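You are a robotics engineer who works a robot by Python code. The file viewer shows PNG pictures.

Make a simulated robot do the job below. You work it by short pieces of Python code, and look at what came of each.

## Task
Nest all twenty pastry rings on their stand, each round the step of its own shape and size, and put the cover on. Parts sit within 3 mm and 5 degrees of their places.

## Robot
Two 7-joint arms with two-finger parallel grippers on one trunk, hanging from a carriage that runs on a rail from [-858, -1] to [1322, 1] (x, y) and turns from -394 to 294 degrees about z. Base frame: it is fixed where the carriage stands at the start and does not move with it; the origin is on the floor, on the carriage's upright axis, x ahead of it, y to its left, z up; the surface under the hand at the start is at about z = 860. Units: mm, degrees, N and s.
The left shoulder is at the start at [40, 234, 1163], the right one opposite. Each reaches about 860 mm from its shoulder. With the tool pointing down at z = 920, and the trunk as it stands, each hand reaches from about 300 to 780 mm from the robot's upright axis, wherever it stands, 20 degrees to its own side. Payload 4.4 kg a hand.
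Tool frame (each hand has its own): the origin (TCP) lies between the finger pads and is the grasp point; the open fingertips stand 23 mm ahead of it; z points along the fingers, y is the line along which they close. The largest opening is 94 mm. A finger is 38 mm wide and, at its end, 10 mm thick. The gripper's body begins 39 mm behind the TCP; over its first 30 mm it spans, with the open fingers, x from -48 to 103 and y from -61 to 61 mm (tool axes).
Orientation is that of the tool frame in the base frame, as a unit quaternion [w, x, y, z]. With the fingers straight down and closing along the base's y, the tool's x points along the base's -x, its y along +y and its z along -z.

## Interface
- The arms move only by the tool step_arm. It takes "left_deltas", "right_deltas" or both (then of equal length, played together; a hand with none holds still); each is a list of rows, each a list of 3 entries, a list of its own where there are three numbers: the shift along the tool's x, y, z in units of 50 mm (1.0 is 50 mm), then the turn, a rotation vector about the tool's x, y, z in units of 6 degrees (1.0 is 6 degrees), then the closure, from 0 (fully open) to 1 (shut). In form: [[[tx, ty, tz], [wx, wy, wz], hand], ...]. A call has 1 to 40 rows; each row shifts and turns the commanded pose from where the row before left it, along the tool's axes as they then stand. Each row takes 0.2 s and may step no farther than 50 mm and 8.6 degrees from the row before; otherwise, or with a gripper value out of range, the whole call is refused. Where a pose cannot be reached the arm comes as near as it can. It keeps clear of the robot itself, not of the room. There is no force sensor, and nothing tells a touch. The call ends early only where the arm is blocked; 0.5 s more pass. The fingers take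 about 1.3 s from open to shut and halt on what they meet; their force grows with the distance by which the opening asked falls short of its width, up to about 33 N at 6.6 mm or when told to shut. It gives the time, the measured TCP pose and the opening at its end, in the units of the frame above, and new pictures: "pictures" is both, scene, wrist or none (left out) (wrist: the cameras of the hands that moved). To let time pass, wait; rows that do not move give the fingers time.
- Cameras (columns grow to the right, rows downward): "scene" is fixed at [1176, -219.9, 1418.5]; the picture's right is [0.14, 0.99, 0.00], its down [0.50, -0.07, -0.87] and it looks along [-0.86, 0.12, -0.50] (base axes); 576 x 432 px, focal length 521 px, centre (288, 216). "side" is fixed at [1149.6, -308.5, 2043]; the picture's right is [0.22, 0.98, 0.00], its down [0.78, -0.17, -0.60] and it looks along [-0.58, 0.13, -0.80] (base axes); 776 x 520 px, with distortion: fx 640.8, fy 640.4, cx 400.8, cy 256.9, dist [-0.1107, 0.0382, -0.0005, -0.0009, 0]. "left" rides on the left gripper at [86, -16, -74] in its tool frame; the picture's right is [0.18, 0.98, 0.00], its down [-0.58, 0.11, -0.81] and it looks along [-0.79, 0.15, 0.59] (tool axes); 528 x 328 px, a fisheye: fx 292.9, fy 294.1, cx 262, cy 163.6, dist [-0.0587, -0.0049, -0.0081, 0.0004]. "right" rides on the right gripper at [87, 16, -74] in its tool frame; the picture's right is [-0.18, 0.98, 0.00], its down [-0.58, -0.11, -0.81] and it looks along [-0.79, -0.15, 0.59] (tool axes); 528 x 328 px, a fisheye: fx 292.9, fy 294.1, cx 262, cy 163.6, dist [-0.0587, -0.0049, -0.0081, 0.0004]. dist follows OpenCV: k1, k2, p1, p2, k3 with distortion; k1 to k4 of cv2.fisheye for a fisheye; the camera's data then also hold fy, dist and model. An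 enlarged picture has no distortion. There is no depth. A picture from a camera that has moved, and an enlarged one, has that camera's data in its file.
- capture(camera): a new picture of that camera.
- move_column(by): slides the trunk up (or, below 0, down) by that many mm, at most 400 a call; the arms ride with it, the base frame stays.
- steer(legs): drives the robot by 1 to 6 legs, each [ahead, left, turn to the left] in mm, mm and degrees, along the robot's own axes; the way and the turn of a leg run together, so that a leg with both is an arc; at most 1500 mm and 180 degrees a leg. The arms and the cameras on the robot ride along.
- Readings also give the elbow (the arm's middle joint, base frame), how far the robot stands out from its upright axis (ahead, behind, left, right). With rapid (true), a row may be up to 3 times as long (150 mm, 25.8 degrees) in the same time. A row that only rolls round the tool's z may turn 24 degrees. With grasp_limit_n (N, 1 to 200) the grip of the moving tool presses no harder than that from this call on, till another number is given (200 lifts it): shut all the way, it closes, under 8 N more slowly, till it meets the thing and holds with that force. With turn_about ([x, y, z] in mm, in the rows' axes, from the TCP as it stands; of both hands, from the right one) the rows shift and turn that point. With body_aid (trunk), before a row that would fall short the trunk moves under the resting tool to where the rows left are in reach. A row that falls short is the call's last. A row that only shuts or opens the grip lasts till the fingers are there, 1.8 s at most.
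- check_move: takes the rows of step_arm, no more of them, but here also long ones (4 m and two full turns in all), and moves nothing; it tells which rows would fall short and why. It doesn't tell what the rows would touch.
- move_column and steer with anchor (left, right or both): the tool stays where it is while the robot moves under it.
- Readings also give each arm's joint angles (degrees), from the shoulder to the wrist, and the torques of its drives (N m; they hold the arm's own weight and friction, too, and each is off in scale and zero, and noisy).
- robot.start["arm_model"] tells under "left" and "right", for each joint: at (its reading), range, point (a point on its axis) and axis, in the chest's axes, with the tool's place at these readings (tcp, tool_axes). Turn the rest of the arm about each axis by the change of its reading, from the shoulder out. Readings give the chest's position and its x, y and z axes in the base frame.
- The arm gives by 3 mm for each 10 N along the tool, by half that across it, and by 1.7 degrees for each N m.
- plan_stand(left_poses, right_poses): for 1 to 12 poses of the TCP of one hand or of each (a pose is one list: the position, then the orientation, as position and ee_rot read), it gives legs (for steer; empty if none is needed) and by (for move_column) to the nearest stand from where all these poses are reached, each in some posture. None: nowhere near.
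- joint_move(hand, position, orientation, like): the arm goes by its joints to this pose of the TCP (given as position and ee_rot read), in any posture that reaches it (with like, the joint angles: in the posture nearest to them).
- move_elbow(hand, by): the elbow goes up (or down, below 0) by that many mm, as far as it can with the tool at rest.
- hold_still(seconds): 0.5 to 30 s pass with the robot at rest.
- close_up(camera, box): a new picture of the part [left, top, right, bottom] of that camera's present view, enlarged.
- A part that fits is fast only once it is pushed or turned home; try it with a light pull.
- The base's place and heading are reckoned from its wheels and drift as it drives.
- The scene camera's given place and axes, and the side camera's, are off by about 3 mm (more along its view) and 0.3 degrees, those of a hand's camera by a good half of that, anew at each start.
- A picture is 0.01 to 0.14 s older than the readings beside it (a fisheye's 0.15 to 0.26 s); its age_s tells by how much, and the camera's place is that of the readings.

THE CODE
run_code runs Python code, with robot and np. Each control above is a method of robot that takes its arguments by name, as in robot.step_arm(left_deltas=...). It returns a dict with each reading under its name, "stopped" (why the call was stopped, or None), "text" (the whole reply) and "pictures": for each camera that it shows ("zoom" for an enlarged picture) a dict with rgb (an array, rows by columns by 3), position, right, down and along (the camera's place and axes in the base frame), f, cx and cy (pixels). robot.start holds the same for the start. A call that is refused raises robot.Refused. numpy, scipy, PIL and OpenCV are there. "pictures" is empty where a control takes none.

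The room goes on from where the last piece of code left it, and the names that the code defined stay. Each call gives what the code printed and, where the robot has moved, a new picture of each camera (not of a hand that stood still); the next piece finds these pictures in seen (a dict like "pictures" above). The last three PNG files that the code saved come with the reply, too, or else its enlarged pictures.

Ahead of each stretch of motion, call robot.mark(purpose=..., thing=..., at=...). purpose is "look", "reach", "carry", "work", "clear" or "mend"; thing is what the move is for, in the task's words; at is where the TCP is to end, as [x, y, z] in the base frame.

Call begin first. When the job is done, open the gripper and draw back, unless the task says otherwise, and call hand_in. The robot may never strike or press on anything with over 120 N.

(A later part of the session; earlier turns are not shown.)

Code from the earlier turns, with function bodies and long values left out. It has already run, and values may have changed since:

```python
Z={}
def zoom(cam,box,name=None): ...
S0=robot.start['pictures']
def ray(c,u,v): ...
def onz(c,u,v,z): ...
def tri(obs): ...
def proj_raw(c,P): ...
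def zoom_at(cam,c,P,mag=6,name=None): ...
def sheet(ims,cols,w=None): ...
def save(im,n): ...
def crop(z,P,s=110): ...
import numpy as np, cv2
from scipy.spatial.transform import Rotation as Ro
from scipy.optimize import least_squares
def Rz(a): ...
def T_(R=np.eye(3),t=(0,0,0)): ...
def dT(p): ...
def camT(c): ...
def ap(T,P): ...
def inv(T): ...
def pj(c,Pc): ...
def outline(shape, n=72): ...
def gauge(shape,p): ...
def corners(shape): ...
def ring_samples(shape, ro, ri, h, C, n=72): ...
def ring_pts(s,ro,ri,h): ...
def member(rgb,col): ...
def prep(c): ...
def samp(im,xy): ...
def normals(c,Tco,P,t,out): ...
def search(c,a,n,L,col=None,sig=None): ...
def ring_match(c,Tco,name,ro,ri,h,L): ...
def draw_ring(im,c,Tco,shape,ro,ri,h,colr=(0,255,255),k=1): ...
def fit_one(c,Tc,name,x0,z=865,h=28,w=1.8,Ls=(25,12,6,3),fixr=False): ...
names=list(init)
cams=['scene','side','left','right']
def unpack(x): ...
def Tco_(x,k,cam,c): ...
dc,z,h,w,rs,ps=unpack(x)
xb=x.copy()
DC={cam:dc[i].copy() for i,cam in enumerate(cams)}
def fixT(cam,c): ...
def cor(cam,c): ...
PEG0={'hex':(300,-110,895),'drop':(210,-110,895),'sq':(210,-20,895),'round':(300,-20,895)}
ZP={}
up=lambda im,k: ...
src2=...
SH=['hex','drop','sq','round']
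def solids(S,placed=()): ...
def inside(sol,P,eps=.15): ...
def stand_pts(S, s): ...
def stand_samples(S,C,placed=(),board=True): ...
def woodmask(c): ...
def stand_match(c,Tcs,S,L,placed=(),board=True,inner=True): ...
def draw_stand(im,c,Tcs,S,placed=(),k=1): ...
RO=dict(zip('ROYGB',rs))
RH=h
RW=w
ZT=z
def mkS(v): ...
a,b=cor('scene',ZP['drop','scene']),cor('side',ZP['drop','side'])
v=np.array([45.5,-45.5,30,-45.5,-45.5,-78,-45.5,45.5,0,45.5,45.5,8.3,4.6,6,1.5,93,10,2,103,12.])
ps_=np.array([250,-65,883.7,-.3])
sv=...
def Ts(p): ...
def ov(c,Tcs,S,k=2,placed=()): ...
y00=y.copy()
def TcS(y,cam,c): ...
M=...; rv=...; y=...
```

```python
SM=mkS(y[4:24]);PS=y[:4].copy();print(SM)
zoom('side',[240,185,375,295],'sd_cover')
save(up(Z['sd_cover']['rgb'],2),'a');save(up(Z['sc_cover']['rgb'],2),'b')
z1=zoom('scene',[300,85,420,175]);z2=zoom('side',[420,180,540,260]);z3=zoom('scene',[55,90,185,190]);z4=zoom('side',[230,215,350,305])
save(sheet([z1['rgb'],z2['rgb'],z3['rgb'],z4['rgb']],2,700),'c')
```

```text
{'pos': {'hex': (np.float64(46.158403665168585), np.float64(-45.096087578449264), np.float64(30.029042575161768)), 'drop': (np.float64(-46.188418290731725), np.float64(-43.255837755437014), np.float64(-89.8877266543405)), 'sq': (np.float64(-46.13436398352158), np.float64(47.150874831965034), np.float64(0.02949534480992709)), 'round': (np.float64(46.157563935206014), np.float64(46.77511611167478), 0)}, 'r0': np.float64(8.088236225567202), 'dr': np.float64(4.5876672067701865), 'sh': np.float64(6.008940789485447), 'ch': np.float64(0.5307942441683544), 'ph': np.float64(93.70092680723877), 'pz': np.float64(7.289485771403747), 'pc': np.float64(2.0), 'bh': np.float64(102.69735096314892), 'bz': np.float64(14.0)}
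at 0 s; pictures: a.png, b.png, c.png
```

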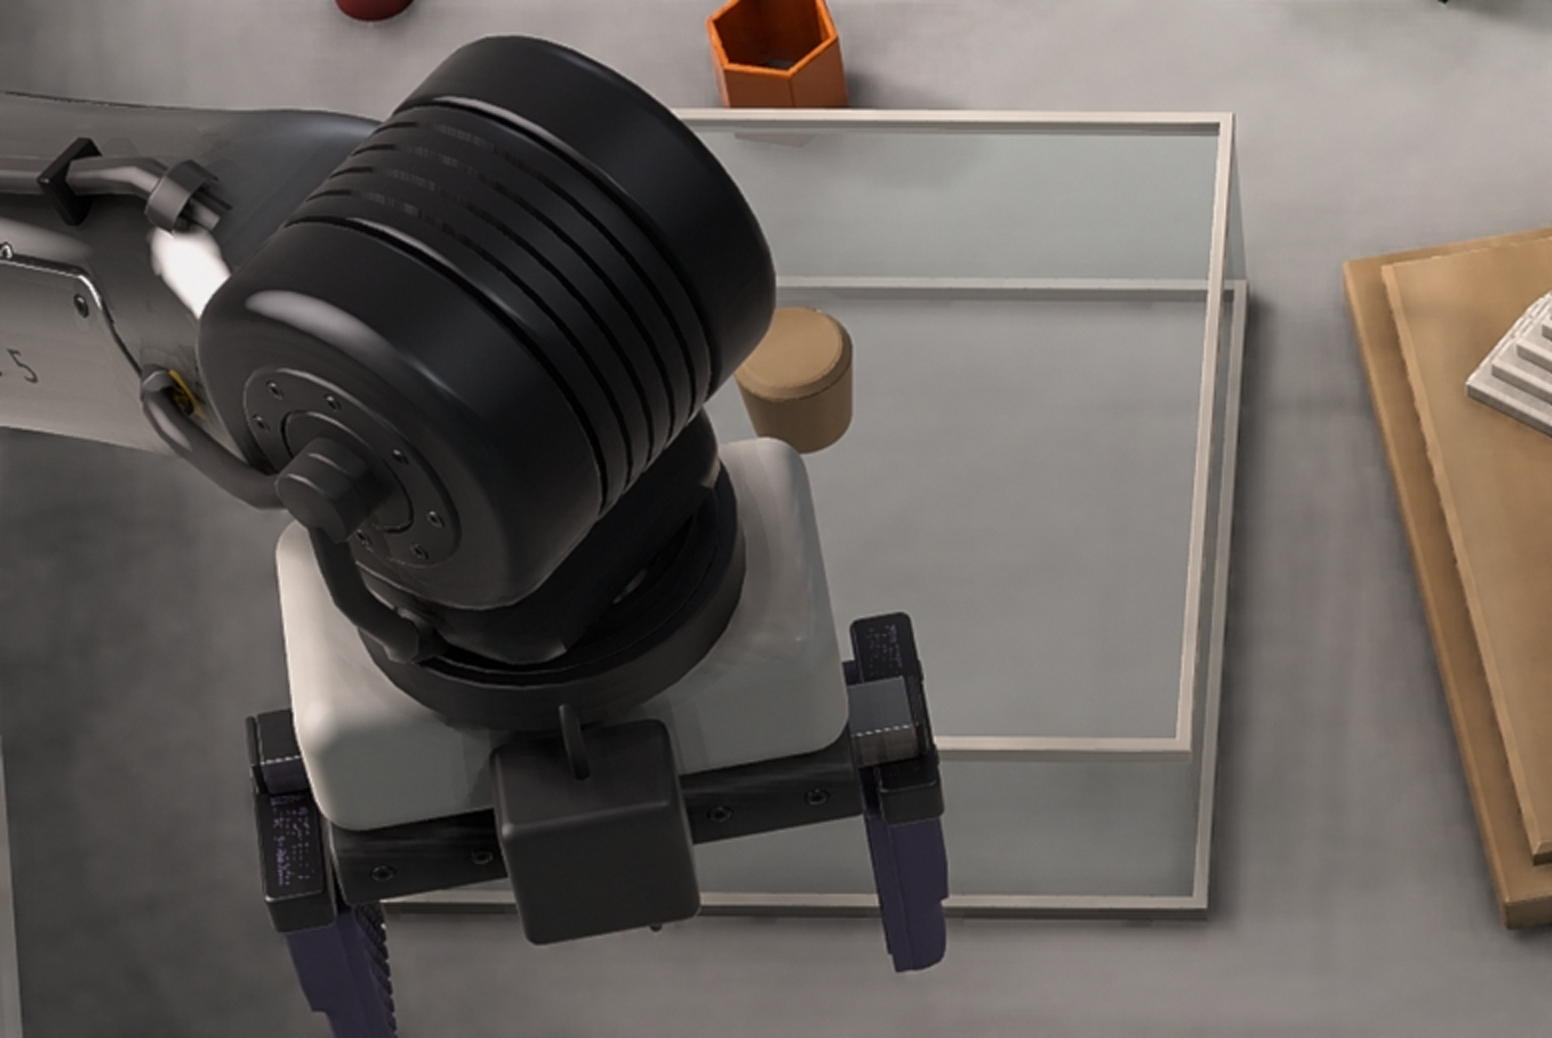

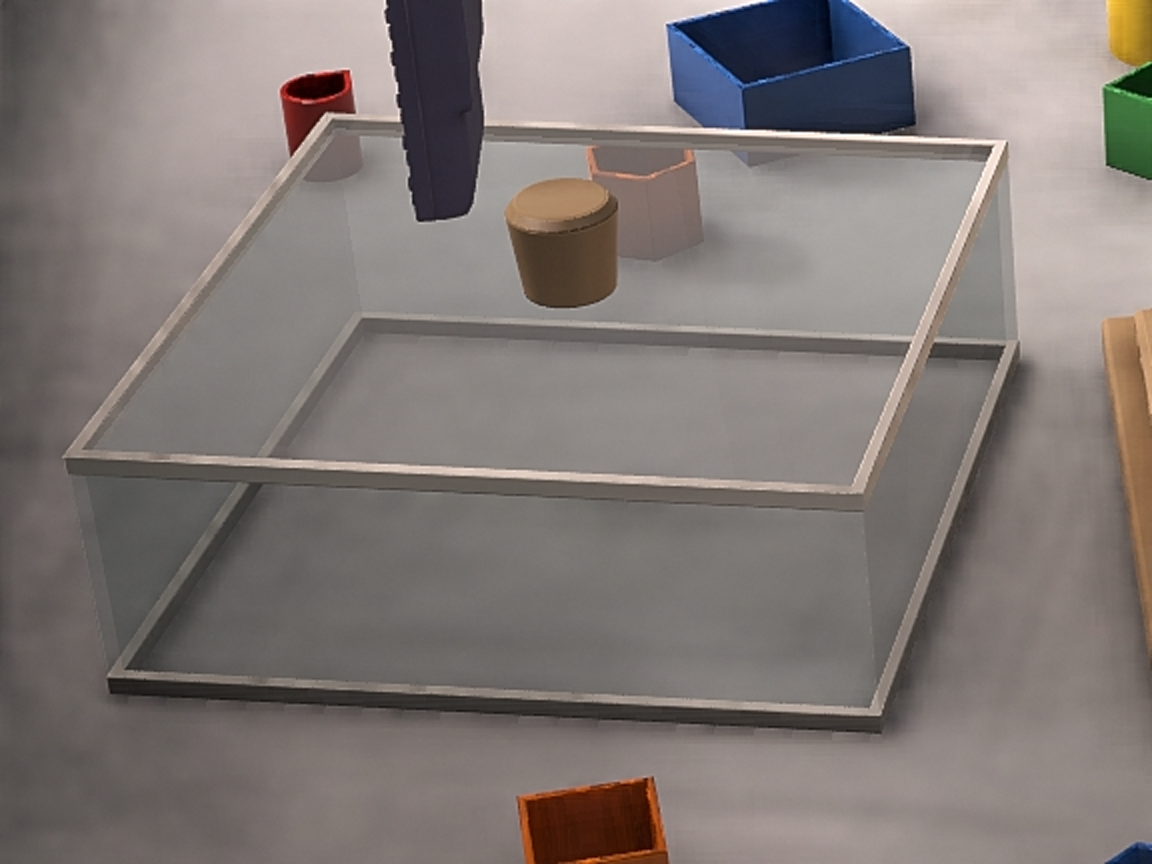

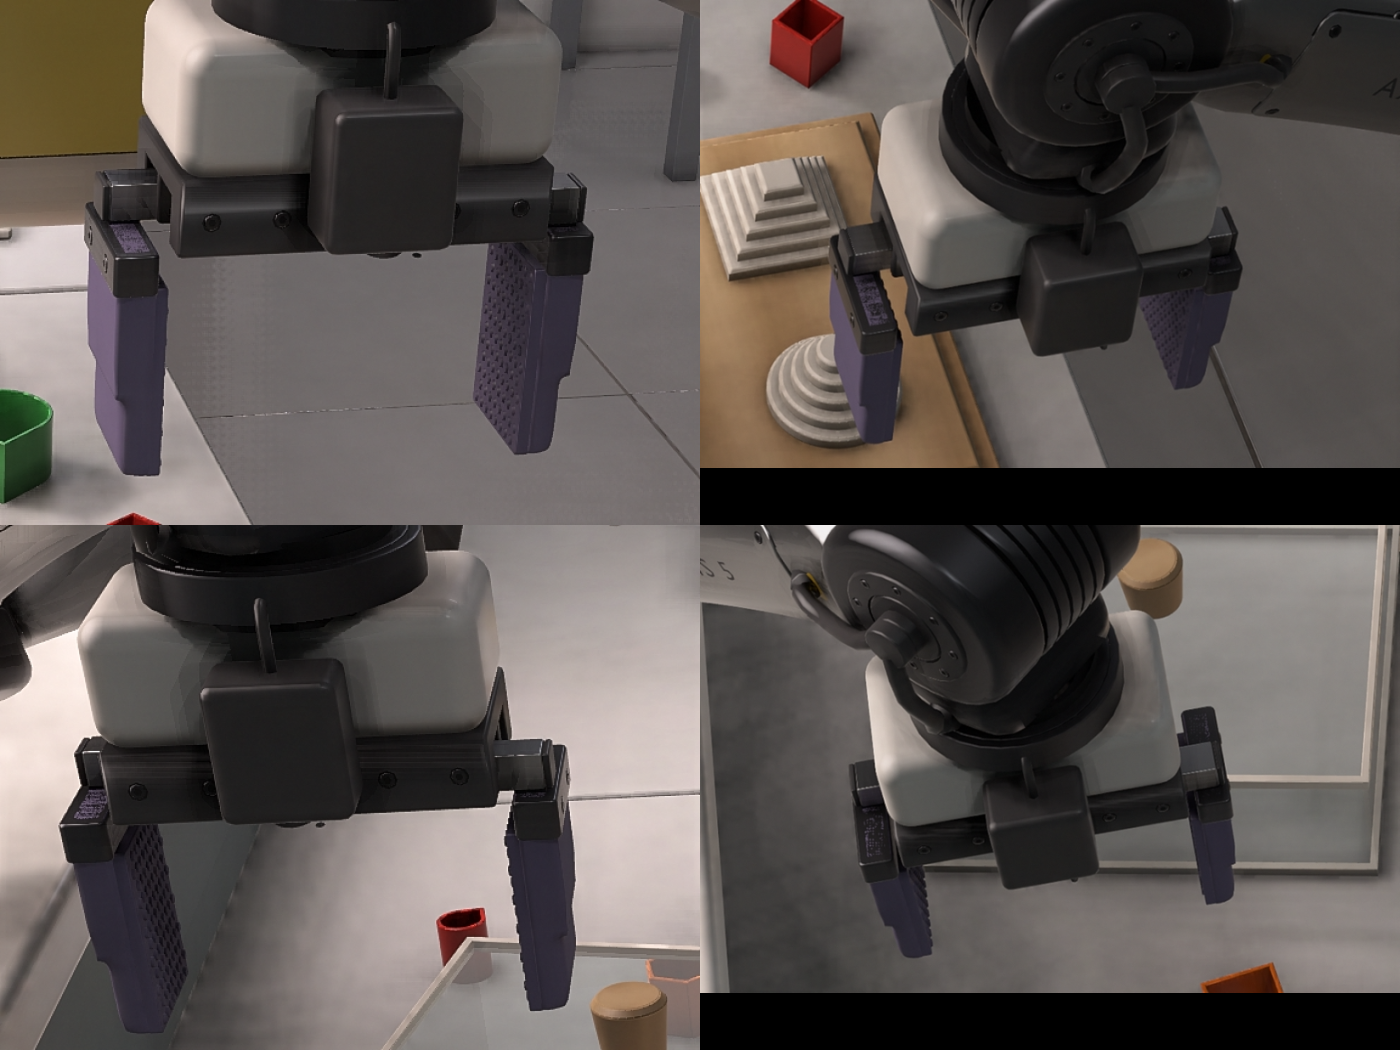

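```python
a,b=cor('scene',Z['sc_cover']),cor('side',Z['sd_cover'])
h2=lambda p:((p[0]+.5)/2-.5,(p[1]+.5)/2-.5)
for n,p,q in [('top back R',(1008,141),(1235,113)),('top front R',(863,494),(1190,751)),('bot front R (top of bar)',(882,716),(1208,909)),('bot back R',(1019,342),(1248,281)),('knob top',(561,200),(790,347))]:
    print(n,tri([(a,*h2(p)),(b,*h2(q))]))
zt=tri([(a,*h2((863,494))),(b,*h2((1190,751)))])[0][2]
for p in[(1008,141),(863,494),(64,458),(327,113)]: print(onz(a,*h2(p),zt))
for p in[(882,733),(108,693)]: print(onz(a,*h2(p),ZT))
print('knob w top',(619-504)/2/a['f']*np.linalg.norm(a['position']-[230,-320,950]),'bottom',(617-523)/2/a['f']*np.linalg.norm(a['position']-[230,-320,930]))
k=576/700
A,B=cor('scene',z1),cor('side',z2)
k2=z2['rgb'].shape[1]/700
print('L finger -y tip, front inner',tri([(A,160*k,474*k),(B,(892-700)*k2,440*k2)]))
print('L finger +y tip, front inner',tri([(A,517*k,453*k),(B,(1177-700)*k2,388*k2)]))
A,B=cor('scene',z3),cor('side',z4)
print('R finger -y tip, front inner',tri([(A,165*k,(1030-525)*k),(B,(931-700)*k2,(955-525)*k2)]))
print('R finger +y tip, front inner',tri([(A,530*k,(1010-525)*k),(B,(1207-700)*k2,(904-525)*k2)]))
for kk in robot.start: 
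    if kk not in('pictures','arm_model','text'): print(kk,repr(robot.start[kk]))
```

```text
top back R (array([ 140.75, -191.58,  930.73]), [np.float64(0.10340556356871543), np.float64(0.10340556356883357)])
top front R (array([ 332.9 , -236.05,  930.51]), [np.float64(0.04345450283900333), np.float64(0.04345450283892292)])
bot front R (top of bar) (array([ 332.82, -235.73,  866.73]), [np.float64(0.05092694645600951), np.float64(0.05092694645602574)])
bot back R (array([ 140.22, -191.71,  866.15]), [np.float64(0.01357617888799484), np.float64(0.013576178887999201)])
knob top (array([ 214.26, -309.75,  955.87]), [np.float64(0.0758917869924087), np.float64(0.07589178699253687)])
[ 140.33 -191.67  930.51]
[ 332.88 -236.01  930.51]
[ 289.02 -427.64  930.51]
[  95.48 -383.25  930.51]
[ 332.76 -236.02  861.67]
[ 287.83 -428.36  861.67]
knob w top 30.31057047504695 bottom 24.986758502283887
L finger -y tip, front inner (array([ 467.31,  -55.22, 1084.98]), [np.float64(0.009024674771053998), np.float64(0.00902467477117079)])
L finger +y tip, front inner (array([ 466.75,   41.28, 1084.84]), [np.float64(0.2936082904638171), np.float64(0.2936082904638112)])
R finger -y tip, front inner (array([ 487.06, -405.75, 1085.01]), [np.float64(0.5772178392506675), np.float64(0.5772178392506236)])
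R finger +y tip, front inner (array([ 486.47, -310.18, 1084.44]), [np.float64(0.13763128201337554), np.float64(0.13763128201325475)])
stopped None
time 0.0
left_position [449.0, -7.8, 1106.1]
left_ee_rot [-0.001, 0.0, 1.0, 0.001]
left_gripper_width 94.0
left_joint angles [82.8, 12.2, -64.2, 102.9, 88.2, -115.2, 88.7]
left_joint torques [21.89, -1.5, 10.29, -0.2, 0.02, -0.41, -0.13]
left_elbow [412.4, 285.5, 1129.3]
right_position [468.0, -359.7, 1105.5]
right_ee_rot [0.0, -0.001, 1.0, 0.0]
right_gripper_width 94.0
right_joint angles [74.9, 61.0, -52.6, 109.3, 90.9, -115.2, 46.1]
right_joint torques [15.19, 4.37, 8.42, 0.14, 0.12, -0.14, 0.01]
right_elbow [239.8, -550.7, 1129.9]
trunk travel left (down, up) [-300.0, 470.0]
robot x, y, heading [0.6, 0.9, 0.1]
stands out [523.0, 94.0, 353.0, 631.0]
chest position [-0.7, -0.4, 1163.8]
chest axes [[1.0, 0.0, 0.0], [0.0, 1.0, 0.0], [0.0, 0.0, 1.0]]
at 0 s; pictures: none, as the robot has not moved
```

```python
z1=zoom('scene',[0,0,300,432]);z2=zoom('side',[0,0,330,520])
save(up(S0['scene']['rgb'],2),'a');save(up(S0['side']['rgb'],2),'b')
```

```text
at 0 s; pictures: a.png, b.png
```

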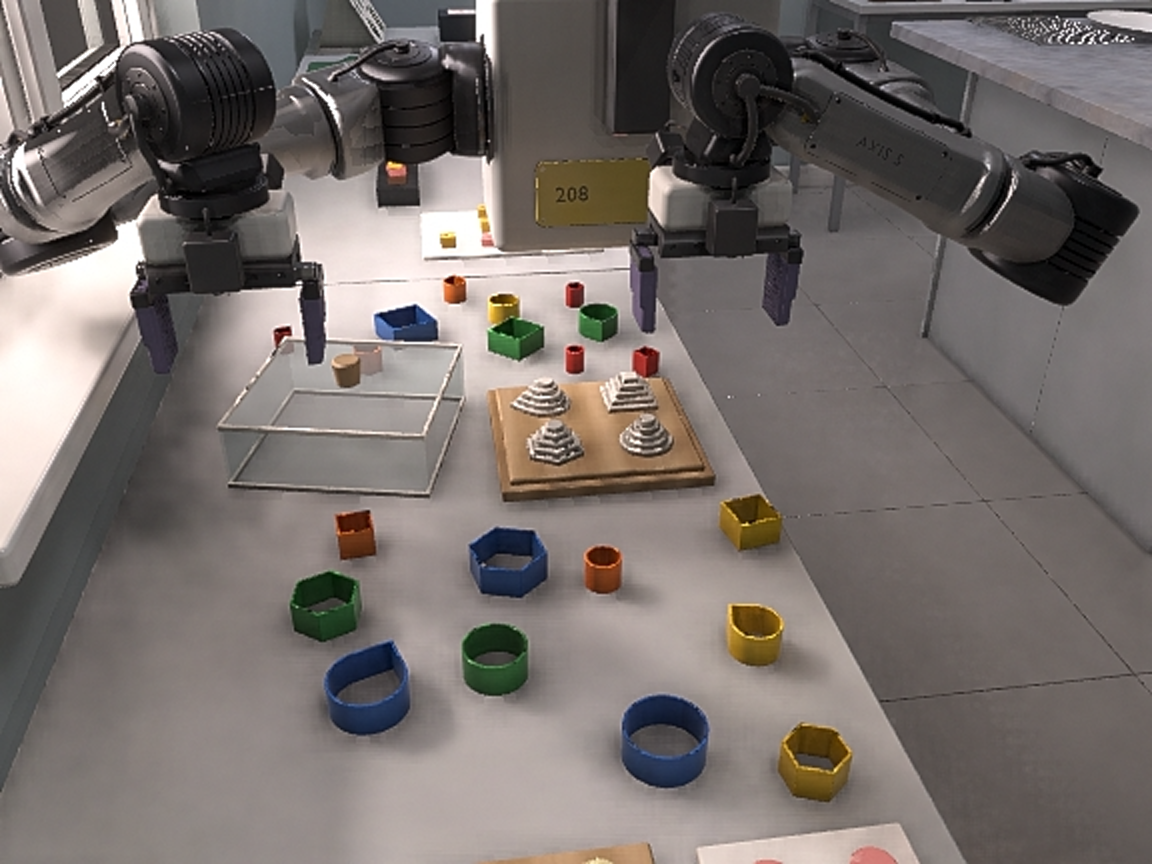

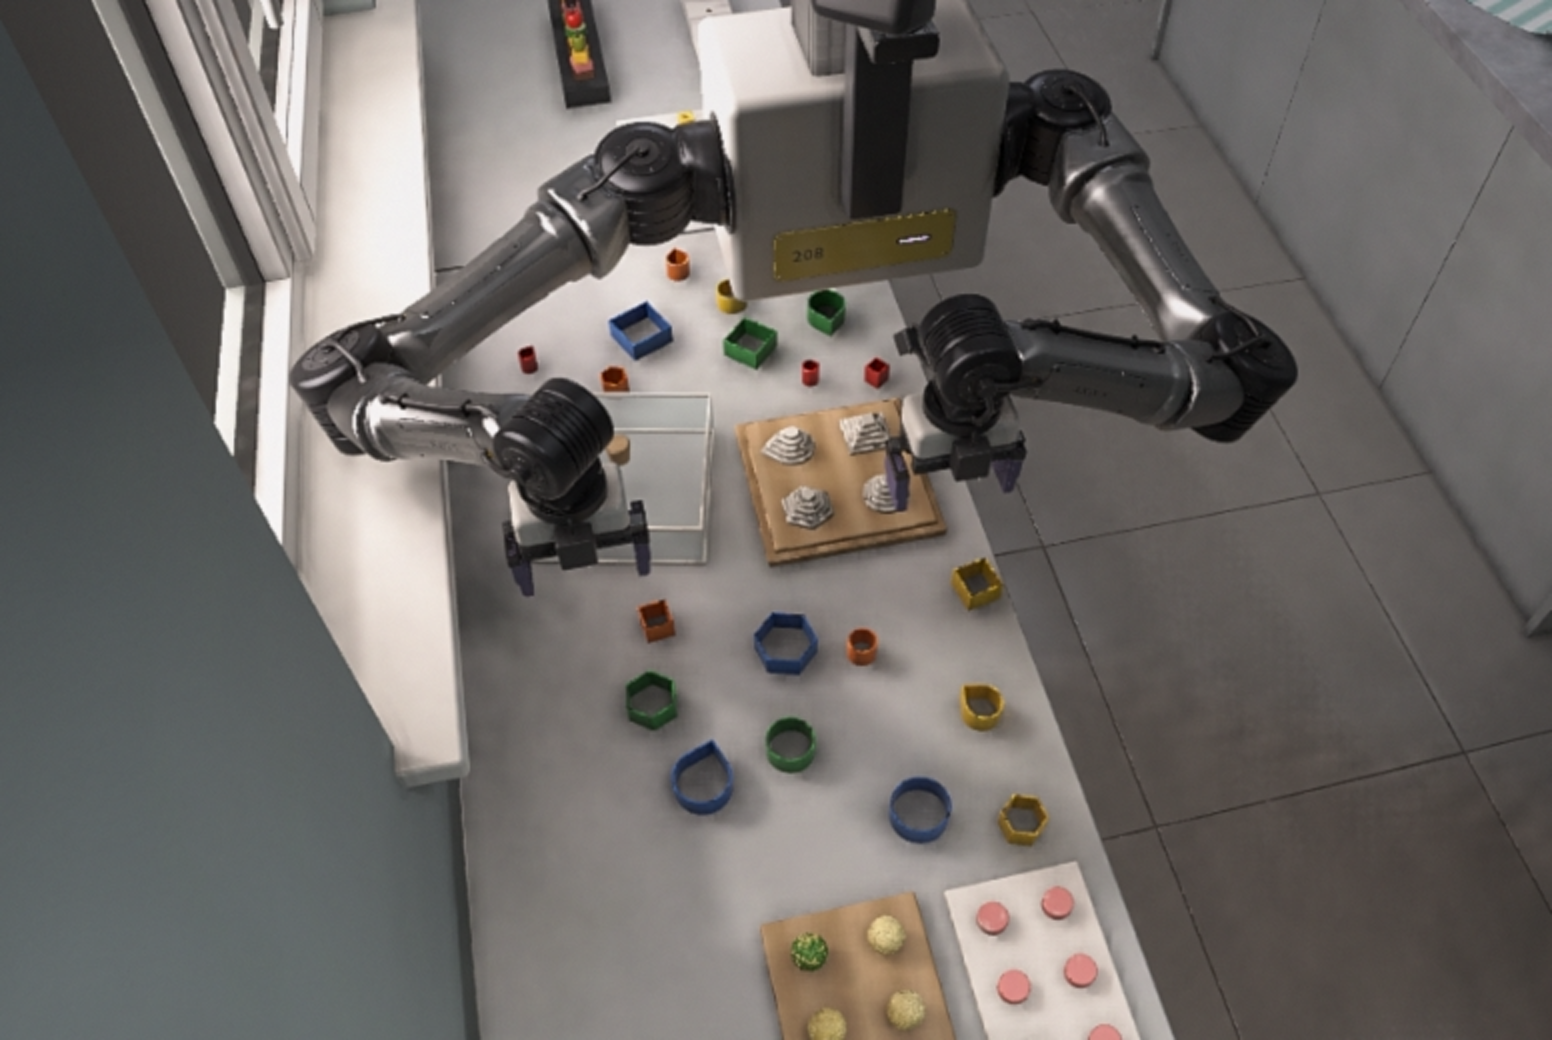

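```python
def undist(c,u,v):
    K=np.array([[c['f'],0,c['cx']],[0,c['fy'],c['cy']],[0,0,1]]);p=cv2.undistortPoints(np.array([[[u,v]]],float),K,np.array(c['dist']))[0,0]
    return c['cx']+c['f']*p[0],c['cy']+c['f']*p[1]
a,b=cor('scene',S0['scene']),cor('side',S0['side'])
sd=lambda u,v:undist(b,u/2,v/2)
p,e=tri([(a,6/2,553/2),(b,*sd(464,762))]);print('sill corner',p,e)
zs=p[2]
for n,q in[('sill-wall near',(396,748)),('sill front far',(415,5)),('recess near corner?',(286,540)),('frame foot',(292,280)),('frame foot far',(322,10))]: print(n,onz(b,*sd(*q),zs))
for n,q in[('table wall edge',(478,1030)),('table wall edge2',(461,790)),('table edge',(1170,1030)),('table edge2',(890,285))]: print(n,onz(b,*sd(*q),ZT))
def ony(c,u,v,y):
    d=ray(c,u,v);return c['position']+d*(y-c['position'][1])/d[1]
for q in[(0,40),(200,390),(390,740)]: print('wall edge',ony(b,*sd(*q),-560))
for q in[(80,0),(228,288)]: print('frame',ony(b,*sd(*q),-660))
save(up(z1['rgb'],2),'a');save(up(z2['rgb'],2),'b')
```

```text
sill corner [ 609.59 -489.58 1028.48] [np.float64(0.3939615917432967), np.float64(0.393961591743168)]
sill-wall near [ 583.28 -547.82 1028.48]
sill front far [-626.84 -493.98 1028.48]
recess near corner? [ 329.22 -649.17 1028.48]
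frame foot [ -57.49 -653.   1028.48]
frame foot far [-649.68 -630.13 1028.48]
table wall edge [ 791.71 -526.49  861.67]
table wall edge2 [ 550.45 -524.32  861.67]
table edge [928.19  83.16 861.67]
table edge2 [-63.43  82.75 861.67]
wall edge [ 567.67 -560.   1722.58]
wall edge [ 551.64 -560.   1463.54]
wall edge [ 557.25 -560.    998.78]
frame [ 169.27 -660.   1527.42]
frame [ 135.74 -660.   1193.37]
at 0 s; pictures: a.png, b.png
```

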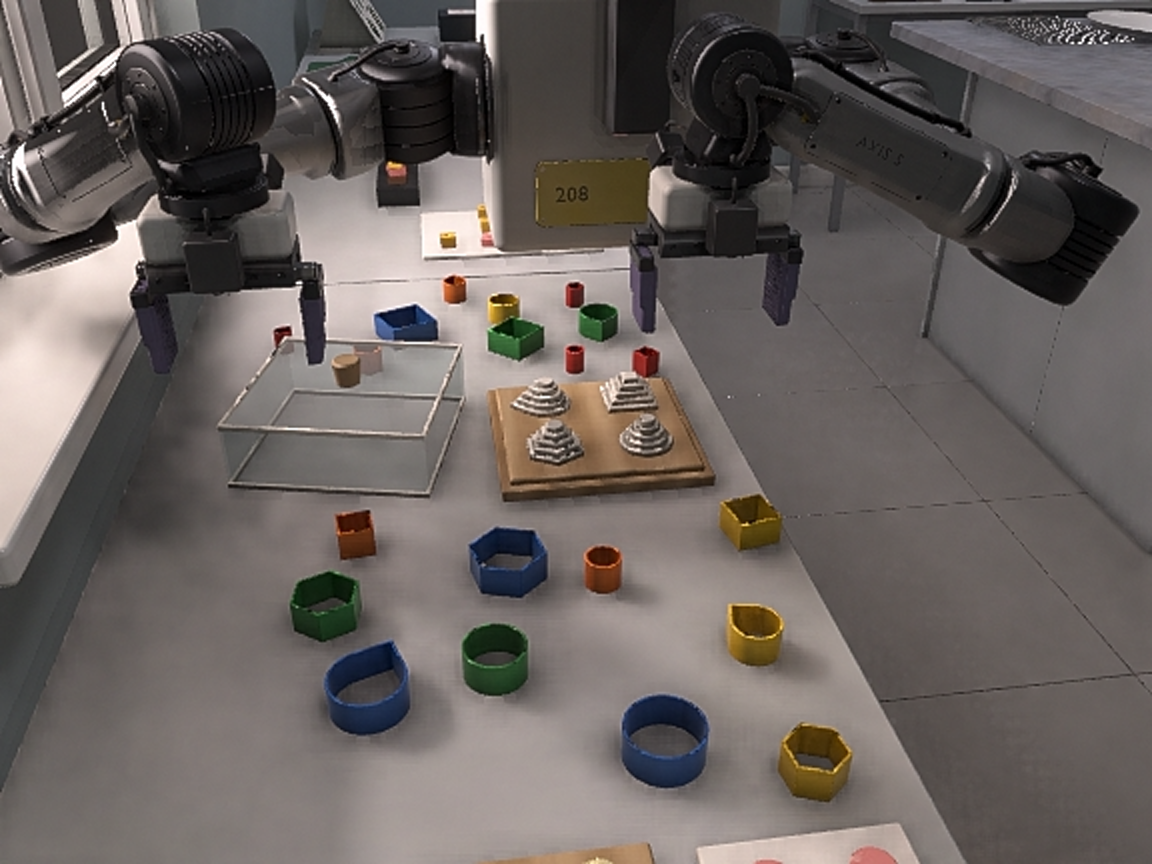

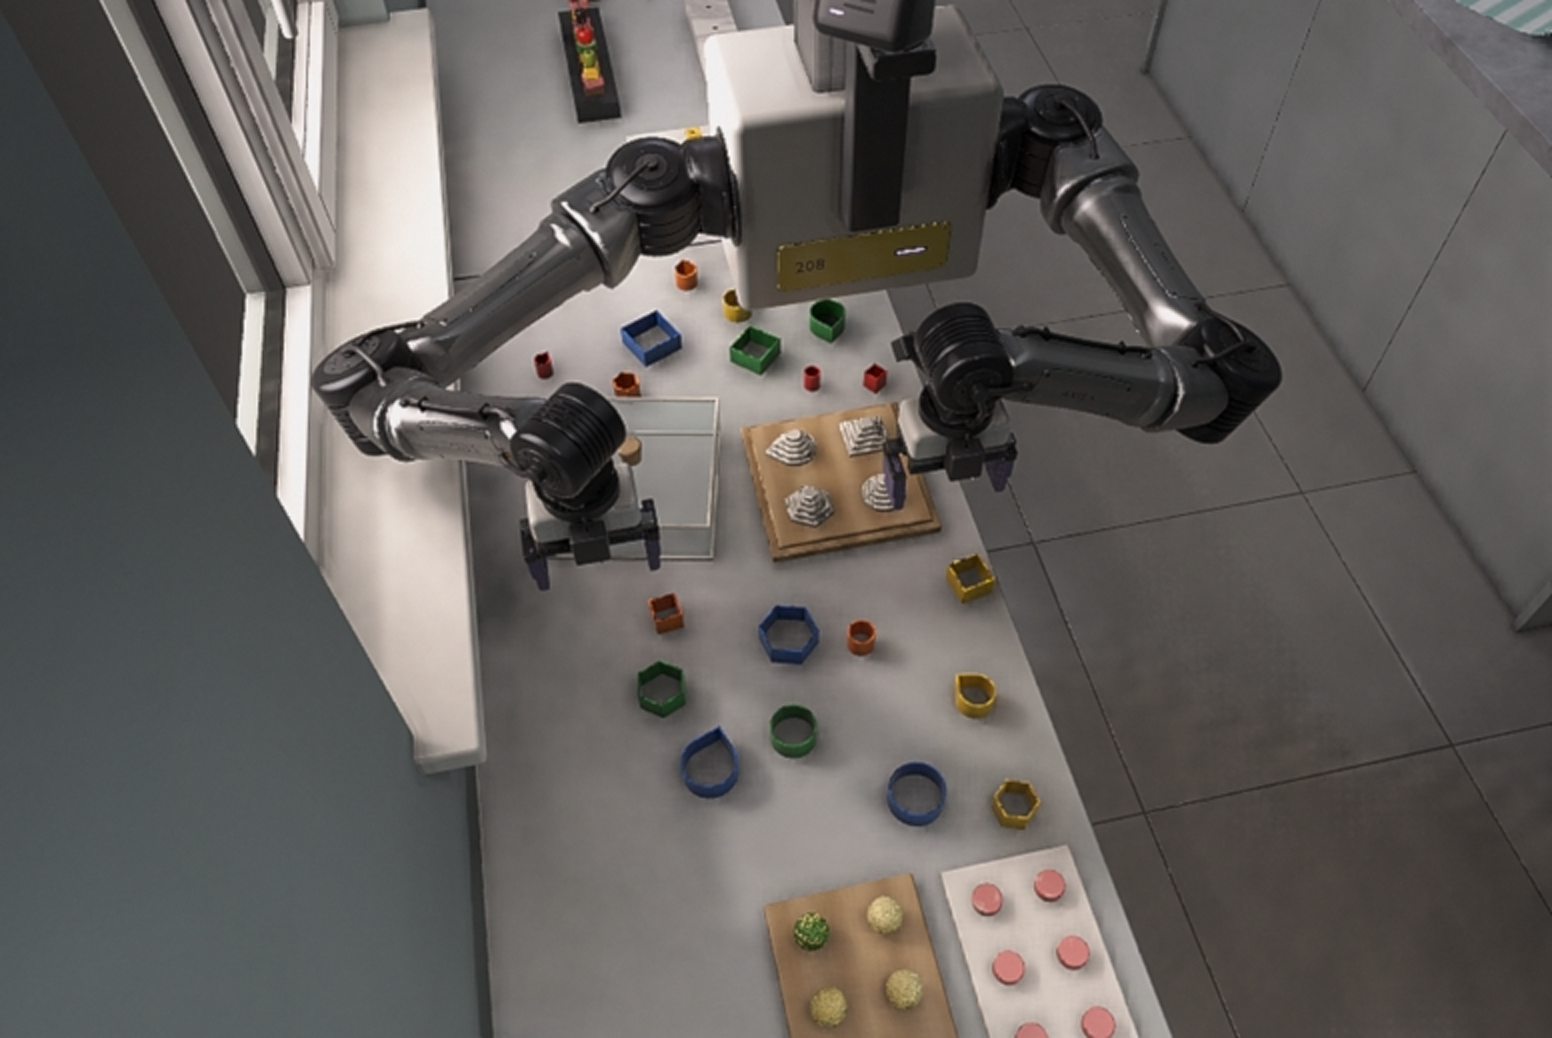

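```python
src3=r'''
AM=robot.start['arm_model']
def fk(q,side='right'):
    m=AM[side];T=np.eye(4);pts=[];axs=[]
    for i in range(7):
        p=np.array(m['point'][i]);a=np.array(m['axis'][i]);a=a/np.linalg.norm(a)
        pts.append(T[:3,:3]@p+T[:3,3]);axs.append(T[:3,:3]@a)
        R=Ro.from_rotvec(a*np.radians(q[i]-m['at'][i])).as_matrix();T=T@T_(R,p-R@p)
    return T@T_(np.array(m['tool_axes']).T,m['tcp']),np.array(pts),np.array(axs)
RD=np.diag([-1.,1,-1])
def pose(p,psi): return T_(Rz(psi)@RD,p)
RNG=np.array(AM['right']['range'])
def ik(q,Tc,bias=0.,it=40):
    q=np.array(q,float);mid=RNG.mean(1);hw=(RNG[:,1]-RNG[:,0])/2
    for _ in range(it):
        T,p,a=fk(q);e=np.r_[Tc[:3,3]-T[:3,3],200*Ro.from_matrix(Tc[:3,:3]@T[:3,:3].T).as_rotvec()]
        J=np.r_[np.cross(a,T[:3,3]-p).T,200*a.T];Ji=J.T@np.linalg.inv(J@J.T+25*np.eye(6))
        u=(q-mid)/hw;g=-bias*u*.05-np.sign(u)*np.maximum(abs(u)-.85,0)*.5
        d=Ji@e+(np.eye(7)-np.linalg.pinv(J)@J)@g*(_<it-5)
        q=np.clip(q+np.degrees(np.clip(d,-.2,.2)),RNG[:,0],RNG[:,1])
    return q,np.linalg.norm(e)
'''
open('kin.py','w').write(src3);exec(src3)
RP={k:p.copy() for k,p in zip(names,unpack(xb)[5])}
PEG={s:ap(Ts(PS),np.array([[*SM['pos'][s][:2],0]]))[0] for s in SH}
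def sim(c,hd,zc,wps,q0,bias):
    Tb=T_(Rz(hd),(c,0,zc));q=np.array(q0,float);T=Tb@fk(q)[0];out=[]
    for n,p in wps:
        p0=T[:3,3].copy();R0_=T[:3,:3];Tg=pose(p,hd);rv_=Ro.from_matrix(Tg[:3,:3]@R0_.T).as_rotvec()
        for s in np.linspace(0,1,9)[1:]:
            q,e=ik(q,inv(Tb)@T_(Ro.from_rotvec(rv_*s).as_matrix()@R0_,p0+(np.array(p)-p0)*s),bias,10)
        T=Tb@fk(q)[0];print('%8s'%n,np.round(q).astype(int),'err %.1f'%e,'elbow',np.round(ap(Tb,fk(q)[1][3:4])[0]))
    return q
def wl(ks):
    o=[]
    for k in ks: o+=[(k,[*RP[k][:2],890]),('peg',[*PEG[k[2:]][:2],975])]
    return o
q0=AM['right']['at']
for bias in(0,1):
    print('bias',bias)
    q=sim(-510,40,1333,wl(['R_sq','R_round','R_hex','R_drop','O_hex','O_drop']),q0,bias)
    q=sim(-190,40,1333,wl(['O_round','O_sq','Y_sq','Y_drop','B_drop']),q,bias)
    q=sim(-80,40,1333,wl(['Y_hex','G_hex','B_round']),q,bias)
def Q(T): x,y,z,w=Ro.from_matrix(T[:3,:3]).as_quat();return [w,x,y,z]
print(robot.plan_stand(right_poses=[[*RP[k][:2],890,*Q(pose([0,0,0],0))] for k in['R_sq','R_hex','R_drop','O_drop']]+[[*PEG['round'][:2],970,*Q(pose([0,0,0],0))]])['text'])
```

```text
bias 0
    R_sq [ 46  55 -73  89  65 -70  35] err 0.0 elbow [  -6. -263. 1175.]
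     peg [ 55  59 -69  78  75 -77  18] err 0.0 elbow [  10. -270. 1217.]
 R_round [ 41  67 -74  98  66 -64  34] err 0.0 elbow [ -22. -329. 1205.]
     peg [ 62  47 -69  46  76 -78  -3] err 0.0 elbow [  26. -187. 1214.]
   R_hex [ 33  63 -80 126  44 -73  68] err 0.0 elbow [ -38. -329. 1171.]
     peg [ 58  57 -69  52  80 -75  -7] err 0.0 elbow [  16. -256. 1224.]
  R_drop [ 19 100 -93 102  81 -17   9] err 0.0 elbow [ -98. -449. 1365.]
     peg [ 47  69 -64  82  78 -74  12] err 0.0 elbow [ -14. -333. 1234.]
   O_hex [ 22  92 -78 102  77 -35  16] err 0.0 elbow [ -78. -434. 1322.]
     peg [ 55  57 -62  52  77 -77  -7] err 0.0 elbow [  13. -256. 1215.]
  O_drop [ 13  84 -80 134  29 -53  71] err 0.0 elbow [ -76. -424. 1269.]
     peg [ 45  69 -61  82  77 -75  11] err 0.0 elbow [ -15. -334. 1229.]
 O_round [ 38  65 -64  83  72 -66  17] err 0.0 elbow [ 297. -323. 1194.]
     peg [ 37  68 -65 124  61 -80  54] err 0.0 elbow [ 294. -338. 1207.]
    O_sq [ 21  90 -73  95  84 -38   8] err 0.0 elbow [ 246. -429. 1310.]
     peg [ 32  64 -67 137  52 -86  69] err 0.0 elbow [ 285. -333. 1181.]
    Y_sq [ 43  50 -65  85  62 -75  32] err 0.0 elbow [ 309. -238. 1150.]
     peg [ 32  64 -67 137  52 -86  69] err 0.0 elbow [ 285. -332. 1181.]
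  Y_drop [ 53  41 -63  45  70 -72   0] err 0.0 elbow [ 327. -166. 1164.]
     peg [ 24  82 -68 142  49 -71  65] err 0.0 elbow [ 261. -406. 1262.]
  B_drop [ 41  62 -60  38  89 -64 -30] err 0.0 elbow [ 304. -308. 1193.]
     peg [ 22  82 -66 142  49 -71  65] err 0.0 elbow [ 260. -407. 1261.]
   Y_hex [ 55  36 -60  34  68 -72  -6] err 0.0 elbow [ 437. -134. 1165.]
     peg [ 18  81 -64 144  46 -73  68] err 0.1 elbow [ 367. -408. 1254.]
   G_hex [ 12  93 -68  97  85 -34   8] err 0.0 elbow [ 353. -432. 1324.]
     peg [ 17  81 -63 144  46 -73  67] err 0.1 elbow [ 366. -408. 1253.]
 B_round [ 43  53 -56  58  71 -71   0] err 0.0 elbow [ 422. -257. 1166.]
     peg [ 26  62 -62 139  49 -89  70] err 0.0 elbow [ 383. -333. 1161.]
bias 1
    R_sq [ 37  53 -60  89  61 -76  32] err 0.0 elbow [ -23. -267. 1147.]
     peg [ 42  54 -46  78  64 -87  14] err 0.0 elbow [  -9. -265. 1170.]
 R_round [ 20  61 -44  98  59 -75  28] err 0.0 elbow [ -56. -339. 1152.]
     peg [ 52  42 -40  46  55 -87  -7] err 0.0 elbow [  11. -175. 1174.]
   R_hex [  6  56 -46 126  40 -84  55] err 0.0 elbow [-103. -354. 1109.]
     peg [ 46  52 -38  52  61 -85 -10] err 0.0 elbow [   1. -247. 1179.]
  R_drop [-14 101 -66 102  82 -10  13] err 0.0 elbow [ -71. -424. 1374.]
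     peg [ 31  64 -38  82  68 -83   9] err 0.0 elbow [ -31. -331. 1188.]
   O_hex [ -5  93 -52 102  78 -34  17] err 0.0 elbow [ -73. -429. 1327.]
     peg [ 46  52 -38  52  61 -85 -11] err 0.0 elbow [   1. -246. 1178.]
  O_drop [-16  83 -49 134  30 -55  66] err 0.0 elbow [ -91. -436. 1260.]
     peg [ 31  64 -38  82  68 -83   9] err 0.0 elbow [ -31. -331. 1189.]
 O_round [ 23  59 -39  83  62 -75  13] err 0.0 elbow [ 270. -324. 1148.]
     peg [ 21  63 -44 124  58 -89  49] err 0.0 elbow [ 267. -344. 1162.]
    O_sq [  1  90 -53  95  84 -38   8] err 0.0 elbow [ 247. -428. 1310.]
     peg [ 19  61 -51 137  50 -92  64] err 0.0 elbow [ 258. -341. 1145.]
    Y_sq [ 34  46 -50  85  55 -82  28] err 0.0 elbow [ 287. -237. 1116.]
     peg [ 19  61 -51 137  50 -92  64] err 0.0 elbow [ 258. -341. 1146.]
  Y_drop [ 48  38 -45  44  57 -77  -3] err 0.0 elbow [ 314. -160. 1141.]
     peg [  1  79 -43 142  49 -75  62] err 0.0 elbow [ 244. -417. 1241.]
  B_drop [ 33  59 -36  38  73 -70 -31] err 0.0 elbow [ 294. -305. 1170.]
     peg [  0  79 -43 142  49 -75  62] err 0.0 elbow [ 243. -417. 1240.]
   Y_hex [ 51  34 -42  34  54 -76  -9] err 0.0 elbow [ 428. -128. 1149.]
     peg [ -4  78 -40 144  46 -77  63] err 0.1 elbow [ 347. -420. 1232.]
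   G_hex [ -3  93 -54  97  85 -33   8] err 0.0 elbow [ 356. -430. 1326.]
     peg [  7  80 -53 144  46 -74  66] err 0.1 elbow [ 359. -413. 1245.]
 B_round [ 38  51 -44  58  63 -76  -2] err 0.0 elbow [ 412. -254. 1146.]
     peg [ 16  59 -50 139  48 -94  65] err 0.0 elbow [ 360. -340. 1133.]
legs: []
by: 200.0
at 0 s; pictures: scene, side
```

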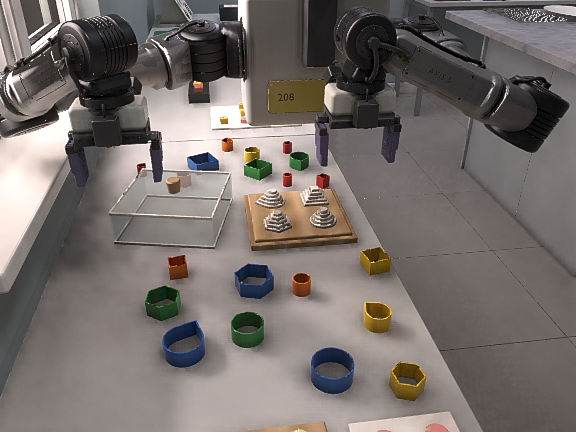

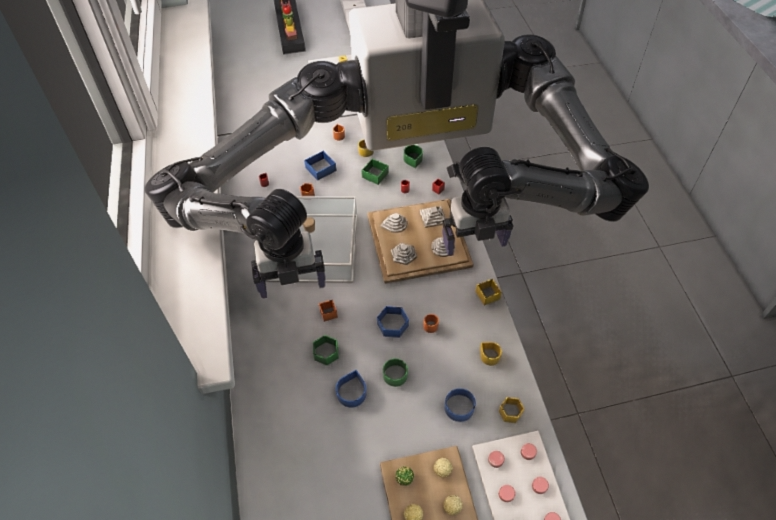

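```python
LOG=[]
def keep(r,tag):
    global last
    last=r;LOG.append((tag,{k:v for k,v in r.items() if k not in('pictures',)}))
    print(tag,'t=%.1f'%r['time'],'stop:',r['stopped'],r['right_position'],r['right_ee_rot'],'w',r['right_gripper_width'],'q',np.round(r['right_joint angles']).astype(int),'el',r['right_elbow'])
    return r
robot.mark(purpose='reach',thing='smallest square pastry ring',at=[101,21,890])
d=Rz(-40)@[-520,0,0]
r=keep(robot.steer(legs=[[0,0,40],[float(d[0]),float(d[1]),0]]),'steer');print(r['text'])
if not r['stopped']:
    r=keep(robot.move_column(by=170),'col');print(r['text'])
```

```text
steer t=5.2 stop: None [66.2, 9.3, 1105.4] [0.001, -0.33, 0.944, 0.0] w 94.0 q [  75   61  -53  109   91 -115   46] el [8.2, -280.6, 1126.8]
time: 5.2
left_position: [-166.5, 273.8, 1104.1]
left_ee_rot: [0.0, -0.328, 0.945, 0.0]
left_gripper_width: 94.0
left_joint angles: [82.8, 12.2, -64.2, 102.9, 88.2, -115.2, 88.7]
left_joint torques: [22.01, -1.32, 10.68, -0.48, 0.03, -0.42, -0.07]
left_elbow: [-381.4, 478.3, 1130.4]
right_position: [66.2, 9.3, 1105.4]
right_ee_rot: [0.001, -0.33, 0.944, 0.0]
right_gripper_width: 94.0
right_joint angles: [74.9, 61.0, -52.6, 109.3, 90.9, -115.2, 46.1]
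right_joint torques: [14.83, 3.77, 8.66, -0.35, 0.12, -0.09, 0.01]
right_elbow: [8.2, -280.6, 1126.8]
trunk travel left (down, up): [-300.0, 470.0]
robot x, y, heading: [-523.8, 2.1, 38.2]
stands out: [523.0, 94.0, 353.0, 631.0]
chest position: [-523.7, -0.7, 1164.3]
chest axes: [[0.7828, 0.6223, -0.0002], [-0.6223, 0.7828, 0.0003], [0.0003, -0.0001, 1.0]]
col t=7.9 stop: None [66.3, 9.3, 1274.3] [0.001, -0.33, 0.944, -0.001] w 94.0 q [  74   61  -52  109   90 -115   46] el [7.4, -280.4, 1298.6]
time: 7.9
left_position: [-167.4, 272.1, 1273.9]
left_ee_rot: [0.0, -0.328, 0.945, 0.0]
left_gripper_width: 94.0
left_joint angles: [82.4, 12.2, -64.1, 103.0, 87.8, -115.2, 88.6]
left_joint torques: [22.25, -1.93, 10.54, -0.51, 0.1, -0.5, -0.17]
left_elbow: [-382.3, 480.6, 1298.3]
right_position: [66.3, 9.3, 1274.3]
right_ee_rot: [0.001, -0.33, 0.944, -0.001]
right_gripper_width: 94.0
right_joint angles: [74.2, 60.9, -52.1, 109.4, 90.5, -115.1, 46.0]
right_joint torques: [15.02, 4.0, 8.66, -0.3, 0.18, -0.08, -0.06]
right_elbow: [7.4, -280.4, 1298.6]
trunk travel left (down, up): [-470.0, 300.0]
robot x, y, heading: [-524.1, 2.1, 38.2]
stands out: [523.0, 94.0, 353.0, 631.0]
chest position: [-524.2, -1.5, 1335.1]
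chest axes: [[0.7828, 0.6222, -0.0001], [-0.6222, 0.7828, 0.0001], [0.0001, 0.0, 1.0]]
at 8 s; pictures: scene, right, left, side
```

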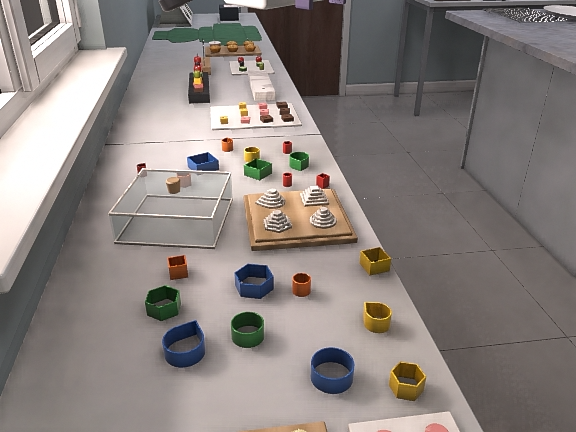

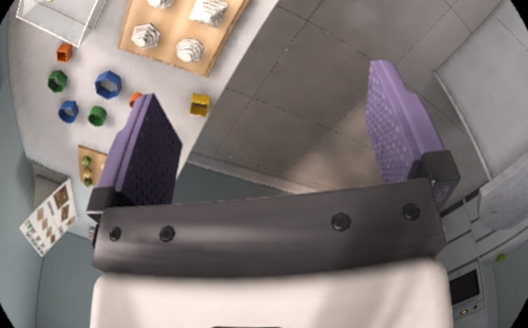

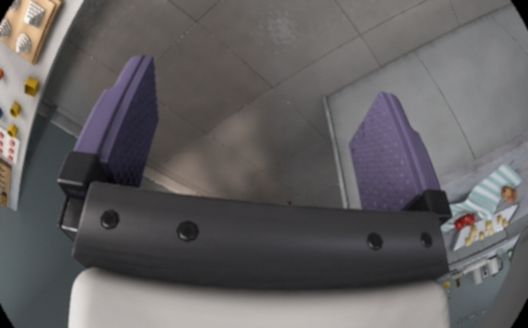

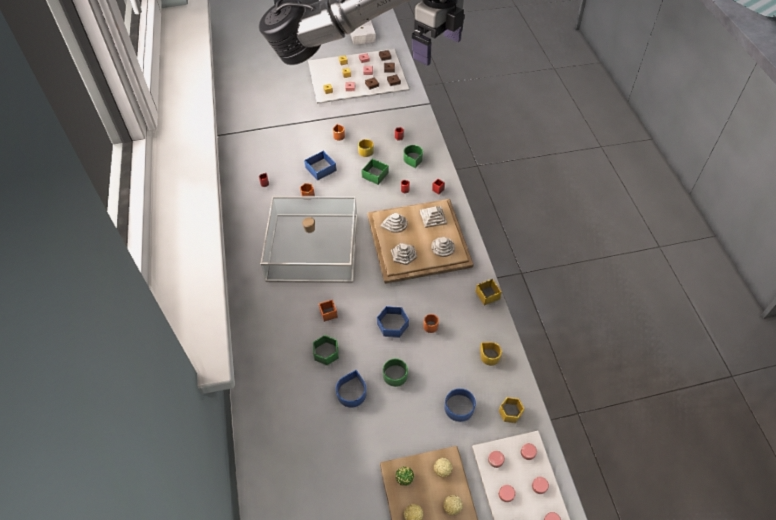

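```python
def Tread(r,side='right'):
    w,x,y,z=r[side+'_ee_rot'];return T_(Ro.from_quat([x,y,z,w]).as_matrix(),r[side+'_position'])
def p6(T): return np.r_[T[:3,3],np.degrees(Ro.from_matrix(T[:3,:3]).as_rotvec())]
X0=inv(Tread(robot.start))@camT(S0['right']);print('mount start',p6(X0),X0[:3,:3])
X1=inv(Tread(last))@camT(seen['right']);print('mount now',p6(X1))
def fit_ring_multi(name,vs,x0,Ls=(8,4,2.5),free_r=True):
    x=np.r_[x0,0.]
    for L in Ls:
        Tw=lambda x:T_(Rz(x[2]),(x[0],x[1],ZT));ro=RO[name[0]]
        M=[(c,Tc)+ring_match(c,inv(Tc)@Tw(x),name,ro+x[3],ro-RW-x[3],RH,L) for c,Tc in vs];x1=x.copy()
        rv=lambda x:np.concatenate([((pj(c,ap(inv(Tc)@Tw(x),ring_pts(s,ro+x[3],ro-RW-x[3],RH)))-q)*n).sum(1) for c,Tc,s,q,n,N in M])
        x=least_squares(lambda x:np.r_[rv(x),(x[2]-x1[2])*(10 if 'round' in name else .03),x[3]*.5],x,loss='soft_l1',f_scale=.5).x
    return x,np.median(abs(rv(x)))
ims=[]
for k in['O_hex','R_hex','Y_round','O_drop','R_drop','G_drop']:
    P=np.r_[RP[k][:2],875];vs=[]
    for cam in('scene','side'):
        if (k,cam)==('O_hex','scene'): continue
        c=zoom_at(cam,S0[cam],P);vs.append((c,fixT(cam,c)))
    x,e=min((fit_ring_multi(k,vs,RP[k]+[0,0,d]) for d in((0,10,20,-10) if k=='O_hex' else(0,))),key=lambda t:t[1]);print(k,RP[k],x,e);RP[k]=x[:3]
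    c,Tc=vs[-1];im=up(c['rgb'],3).copy();Tco=inv(Tc)@T_(Rz(x[2]),(x[0],x[1],ZT));draw_ring(im,c,Tco,k[2:],RO[k[0]],RO[k[0]]-RW,RH,k=3)
    u=pj(c,ap(Tco,np.array([[0,0,14.]])))[0]*3;ims.append(cv2.getRectSubPix(im,(450,450),tuple(map(float,u))))
save(sheet(ims,3,450),'a')
zz=zoom('right',[110,0,260,90]);save(up(zz['rgb'],2),'b');print({a:(b if a!='rgb' else b.shape) for a,b in zz.items()})
```

```text
mount start [ 86.07  17.07 -75.7  -38.89 -46.85  92.3 ] [[-0.18 -0.58 -0.79]
 [ 0.98 -0.11 -0.15]
 [-0.   -0.81  0.59]]
mount now [ 83.35  15.9  -76.14 -38.81 -46.61  92.54]
O_hex [  48.43 -299.86   36.96] [  47.6  -299.41   39.72   -0.61] 0.4999197383534141
R_hex [-109.08  -32.31   -4.47] [-109.3   -32.55   -4.02   -0.01] 0.10818308881120947
Y_round [ -73.9  -129.94    0.  ] [ -73.47 -130.29    0.     -0.57] 0.603797541523256
O_drop [-147.02 -190.12  184.8 ] [-147.12 -190.19  182.36   -0.59] 0.4785193531472443
R_drop [ -15.85 -402.51  143.16] [ -15.79 -402.53  143.46   -0.02] 0.10415363940314817
G_drop [-21.37 -15.19 356.44] [-21.33 -15.2  356.67  -0.08] 0.3286942615449516
{'position': array([  -9. ,  -30.1, 1350.3]), 'right': array([-0.47,  0.88,  0.  ]), 'down': array([0.52, 0.28, 0.81]), 'along': array([ 0.71,  0.38, -0.59]), 'f': 770.2, 'cx': 533.3, 'cy': 648.6, 'age_s': 0.186, 'rgb': (528, 528, 3)}
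at 8 s; pictures: a.png, b.png
```

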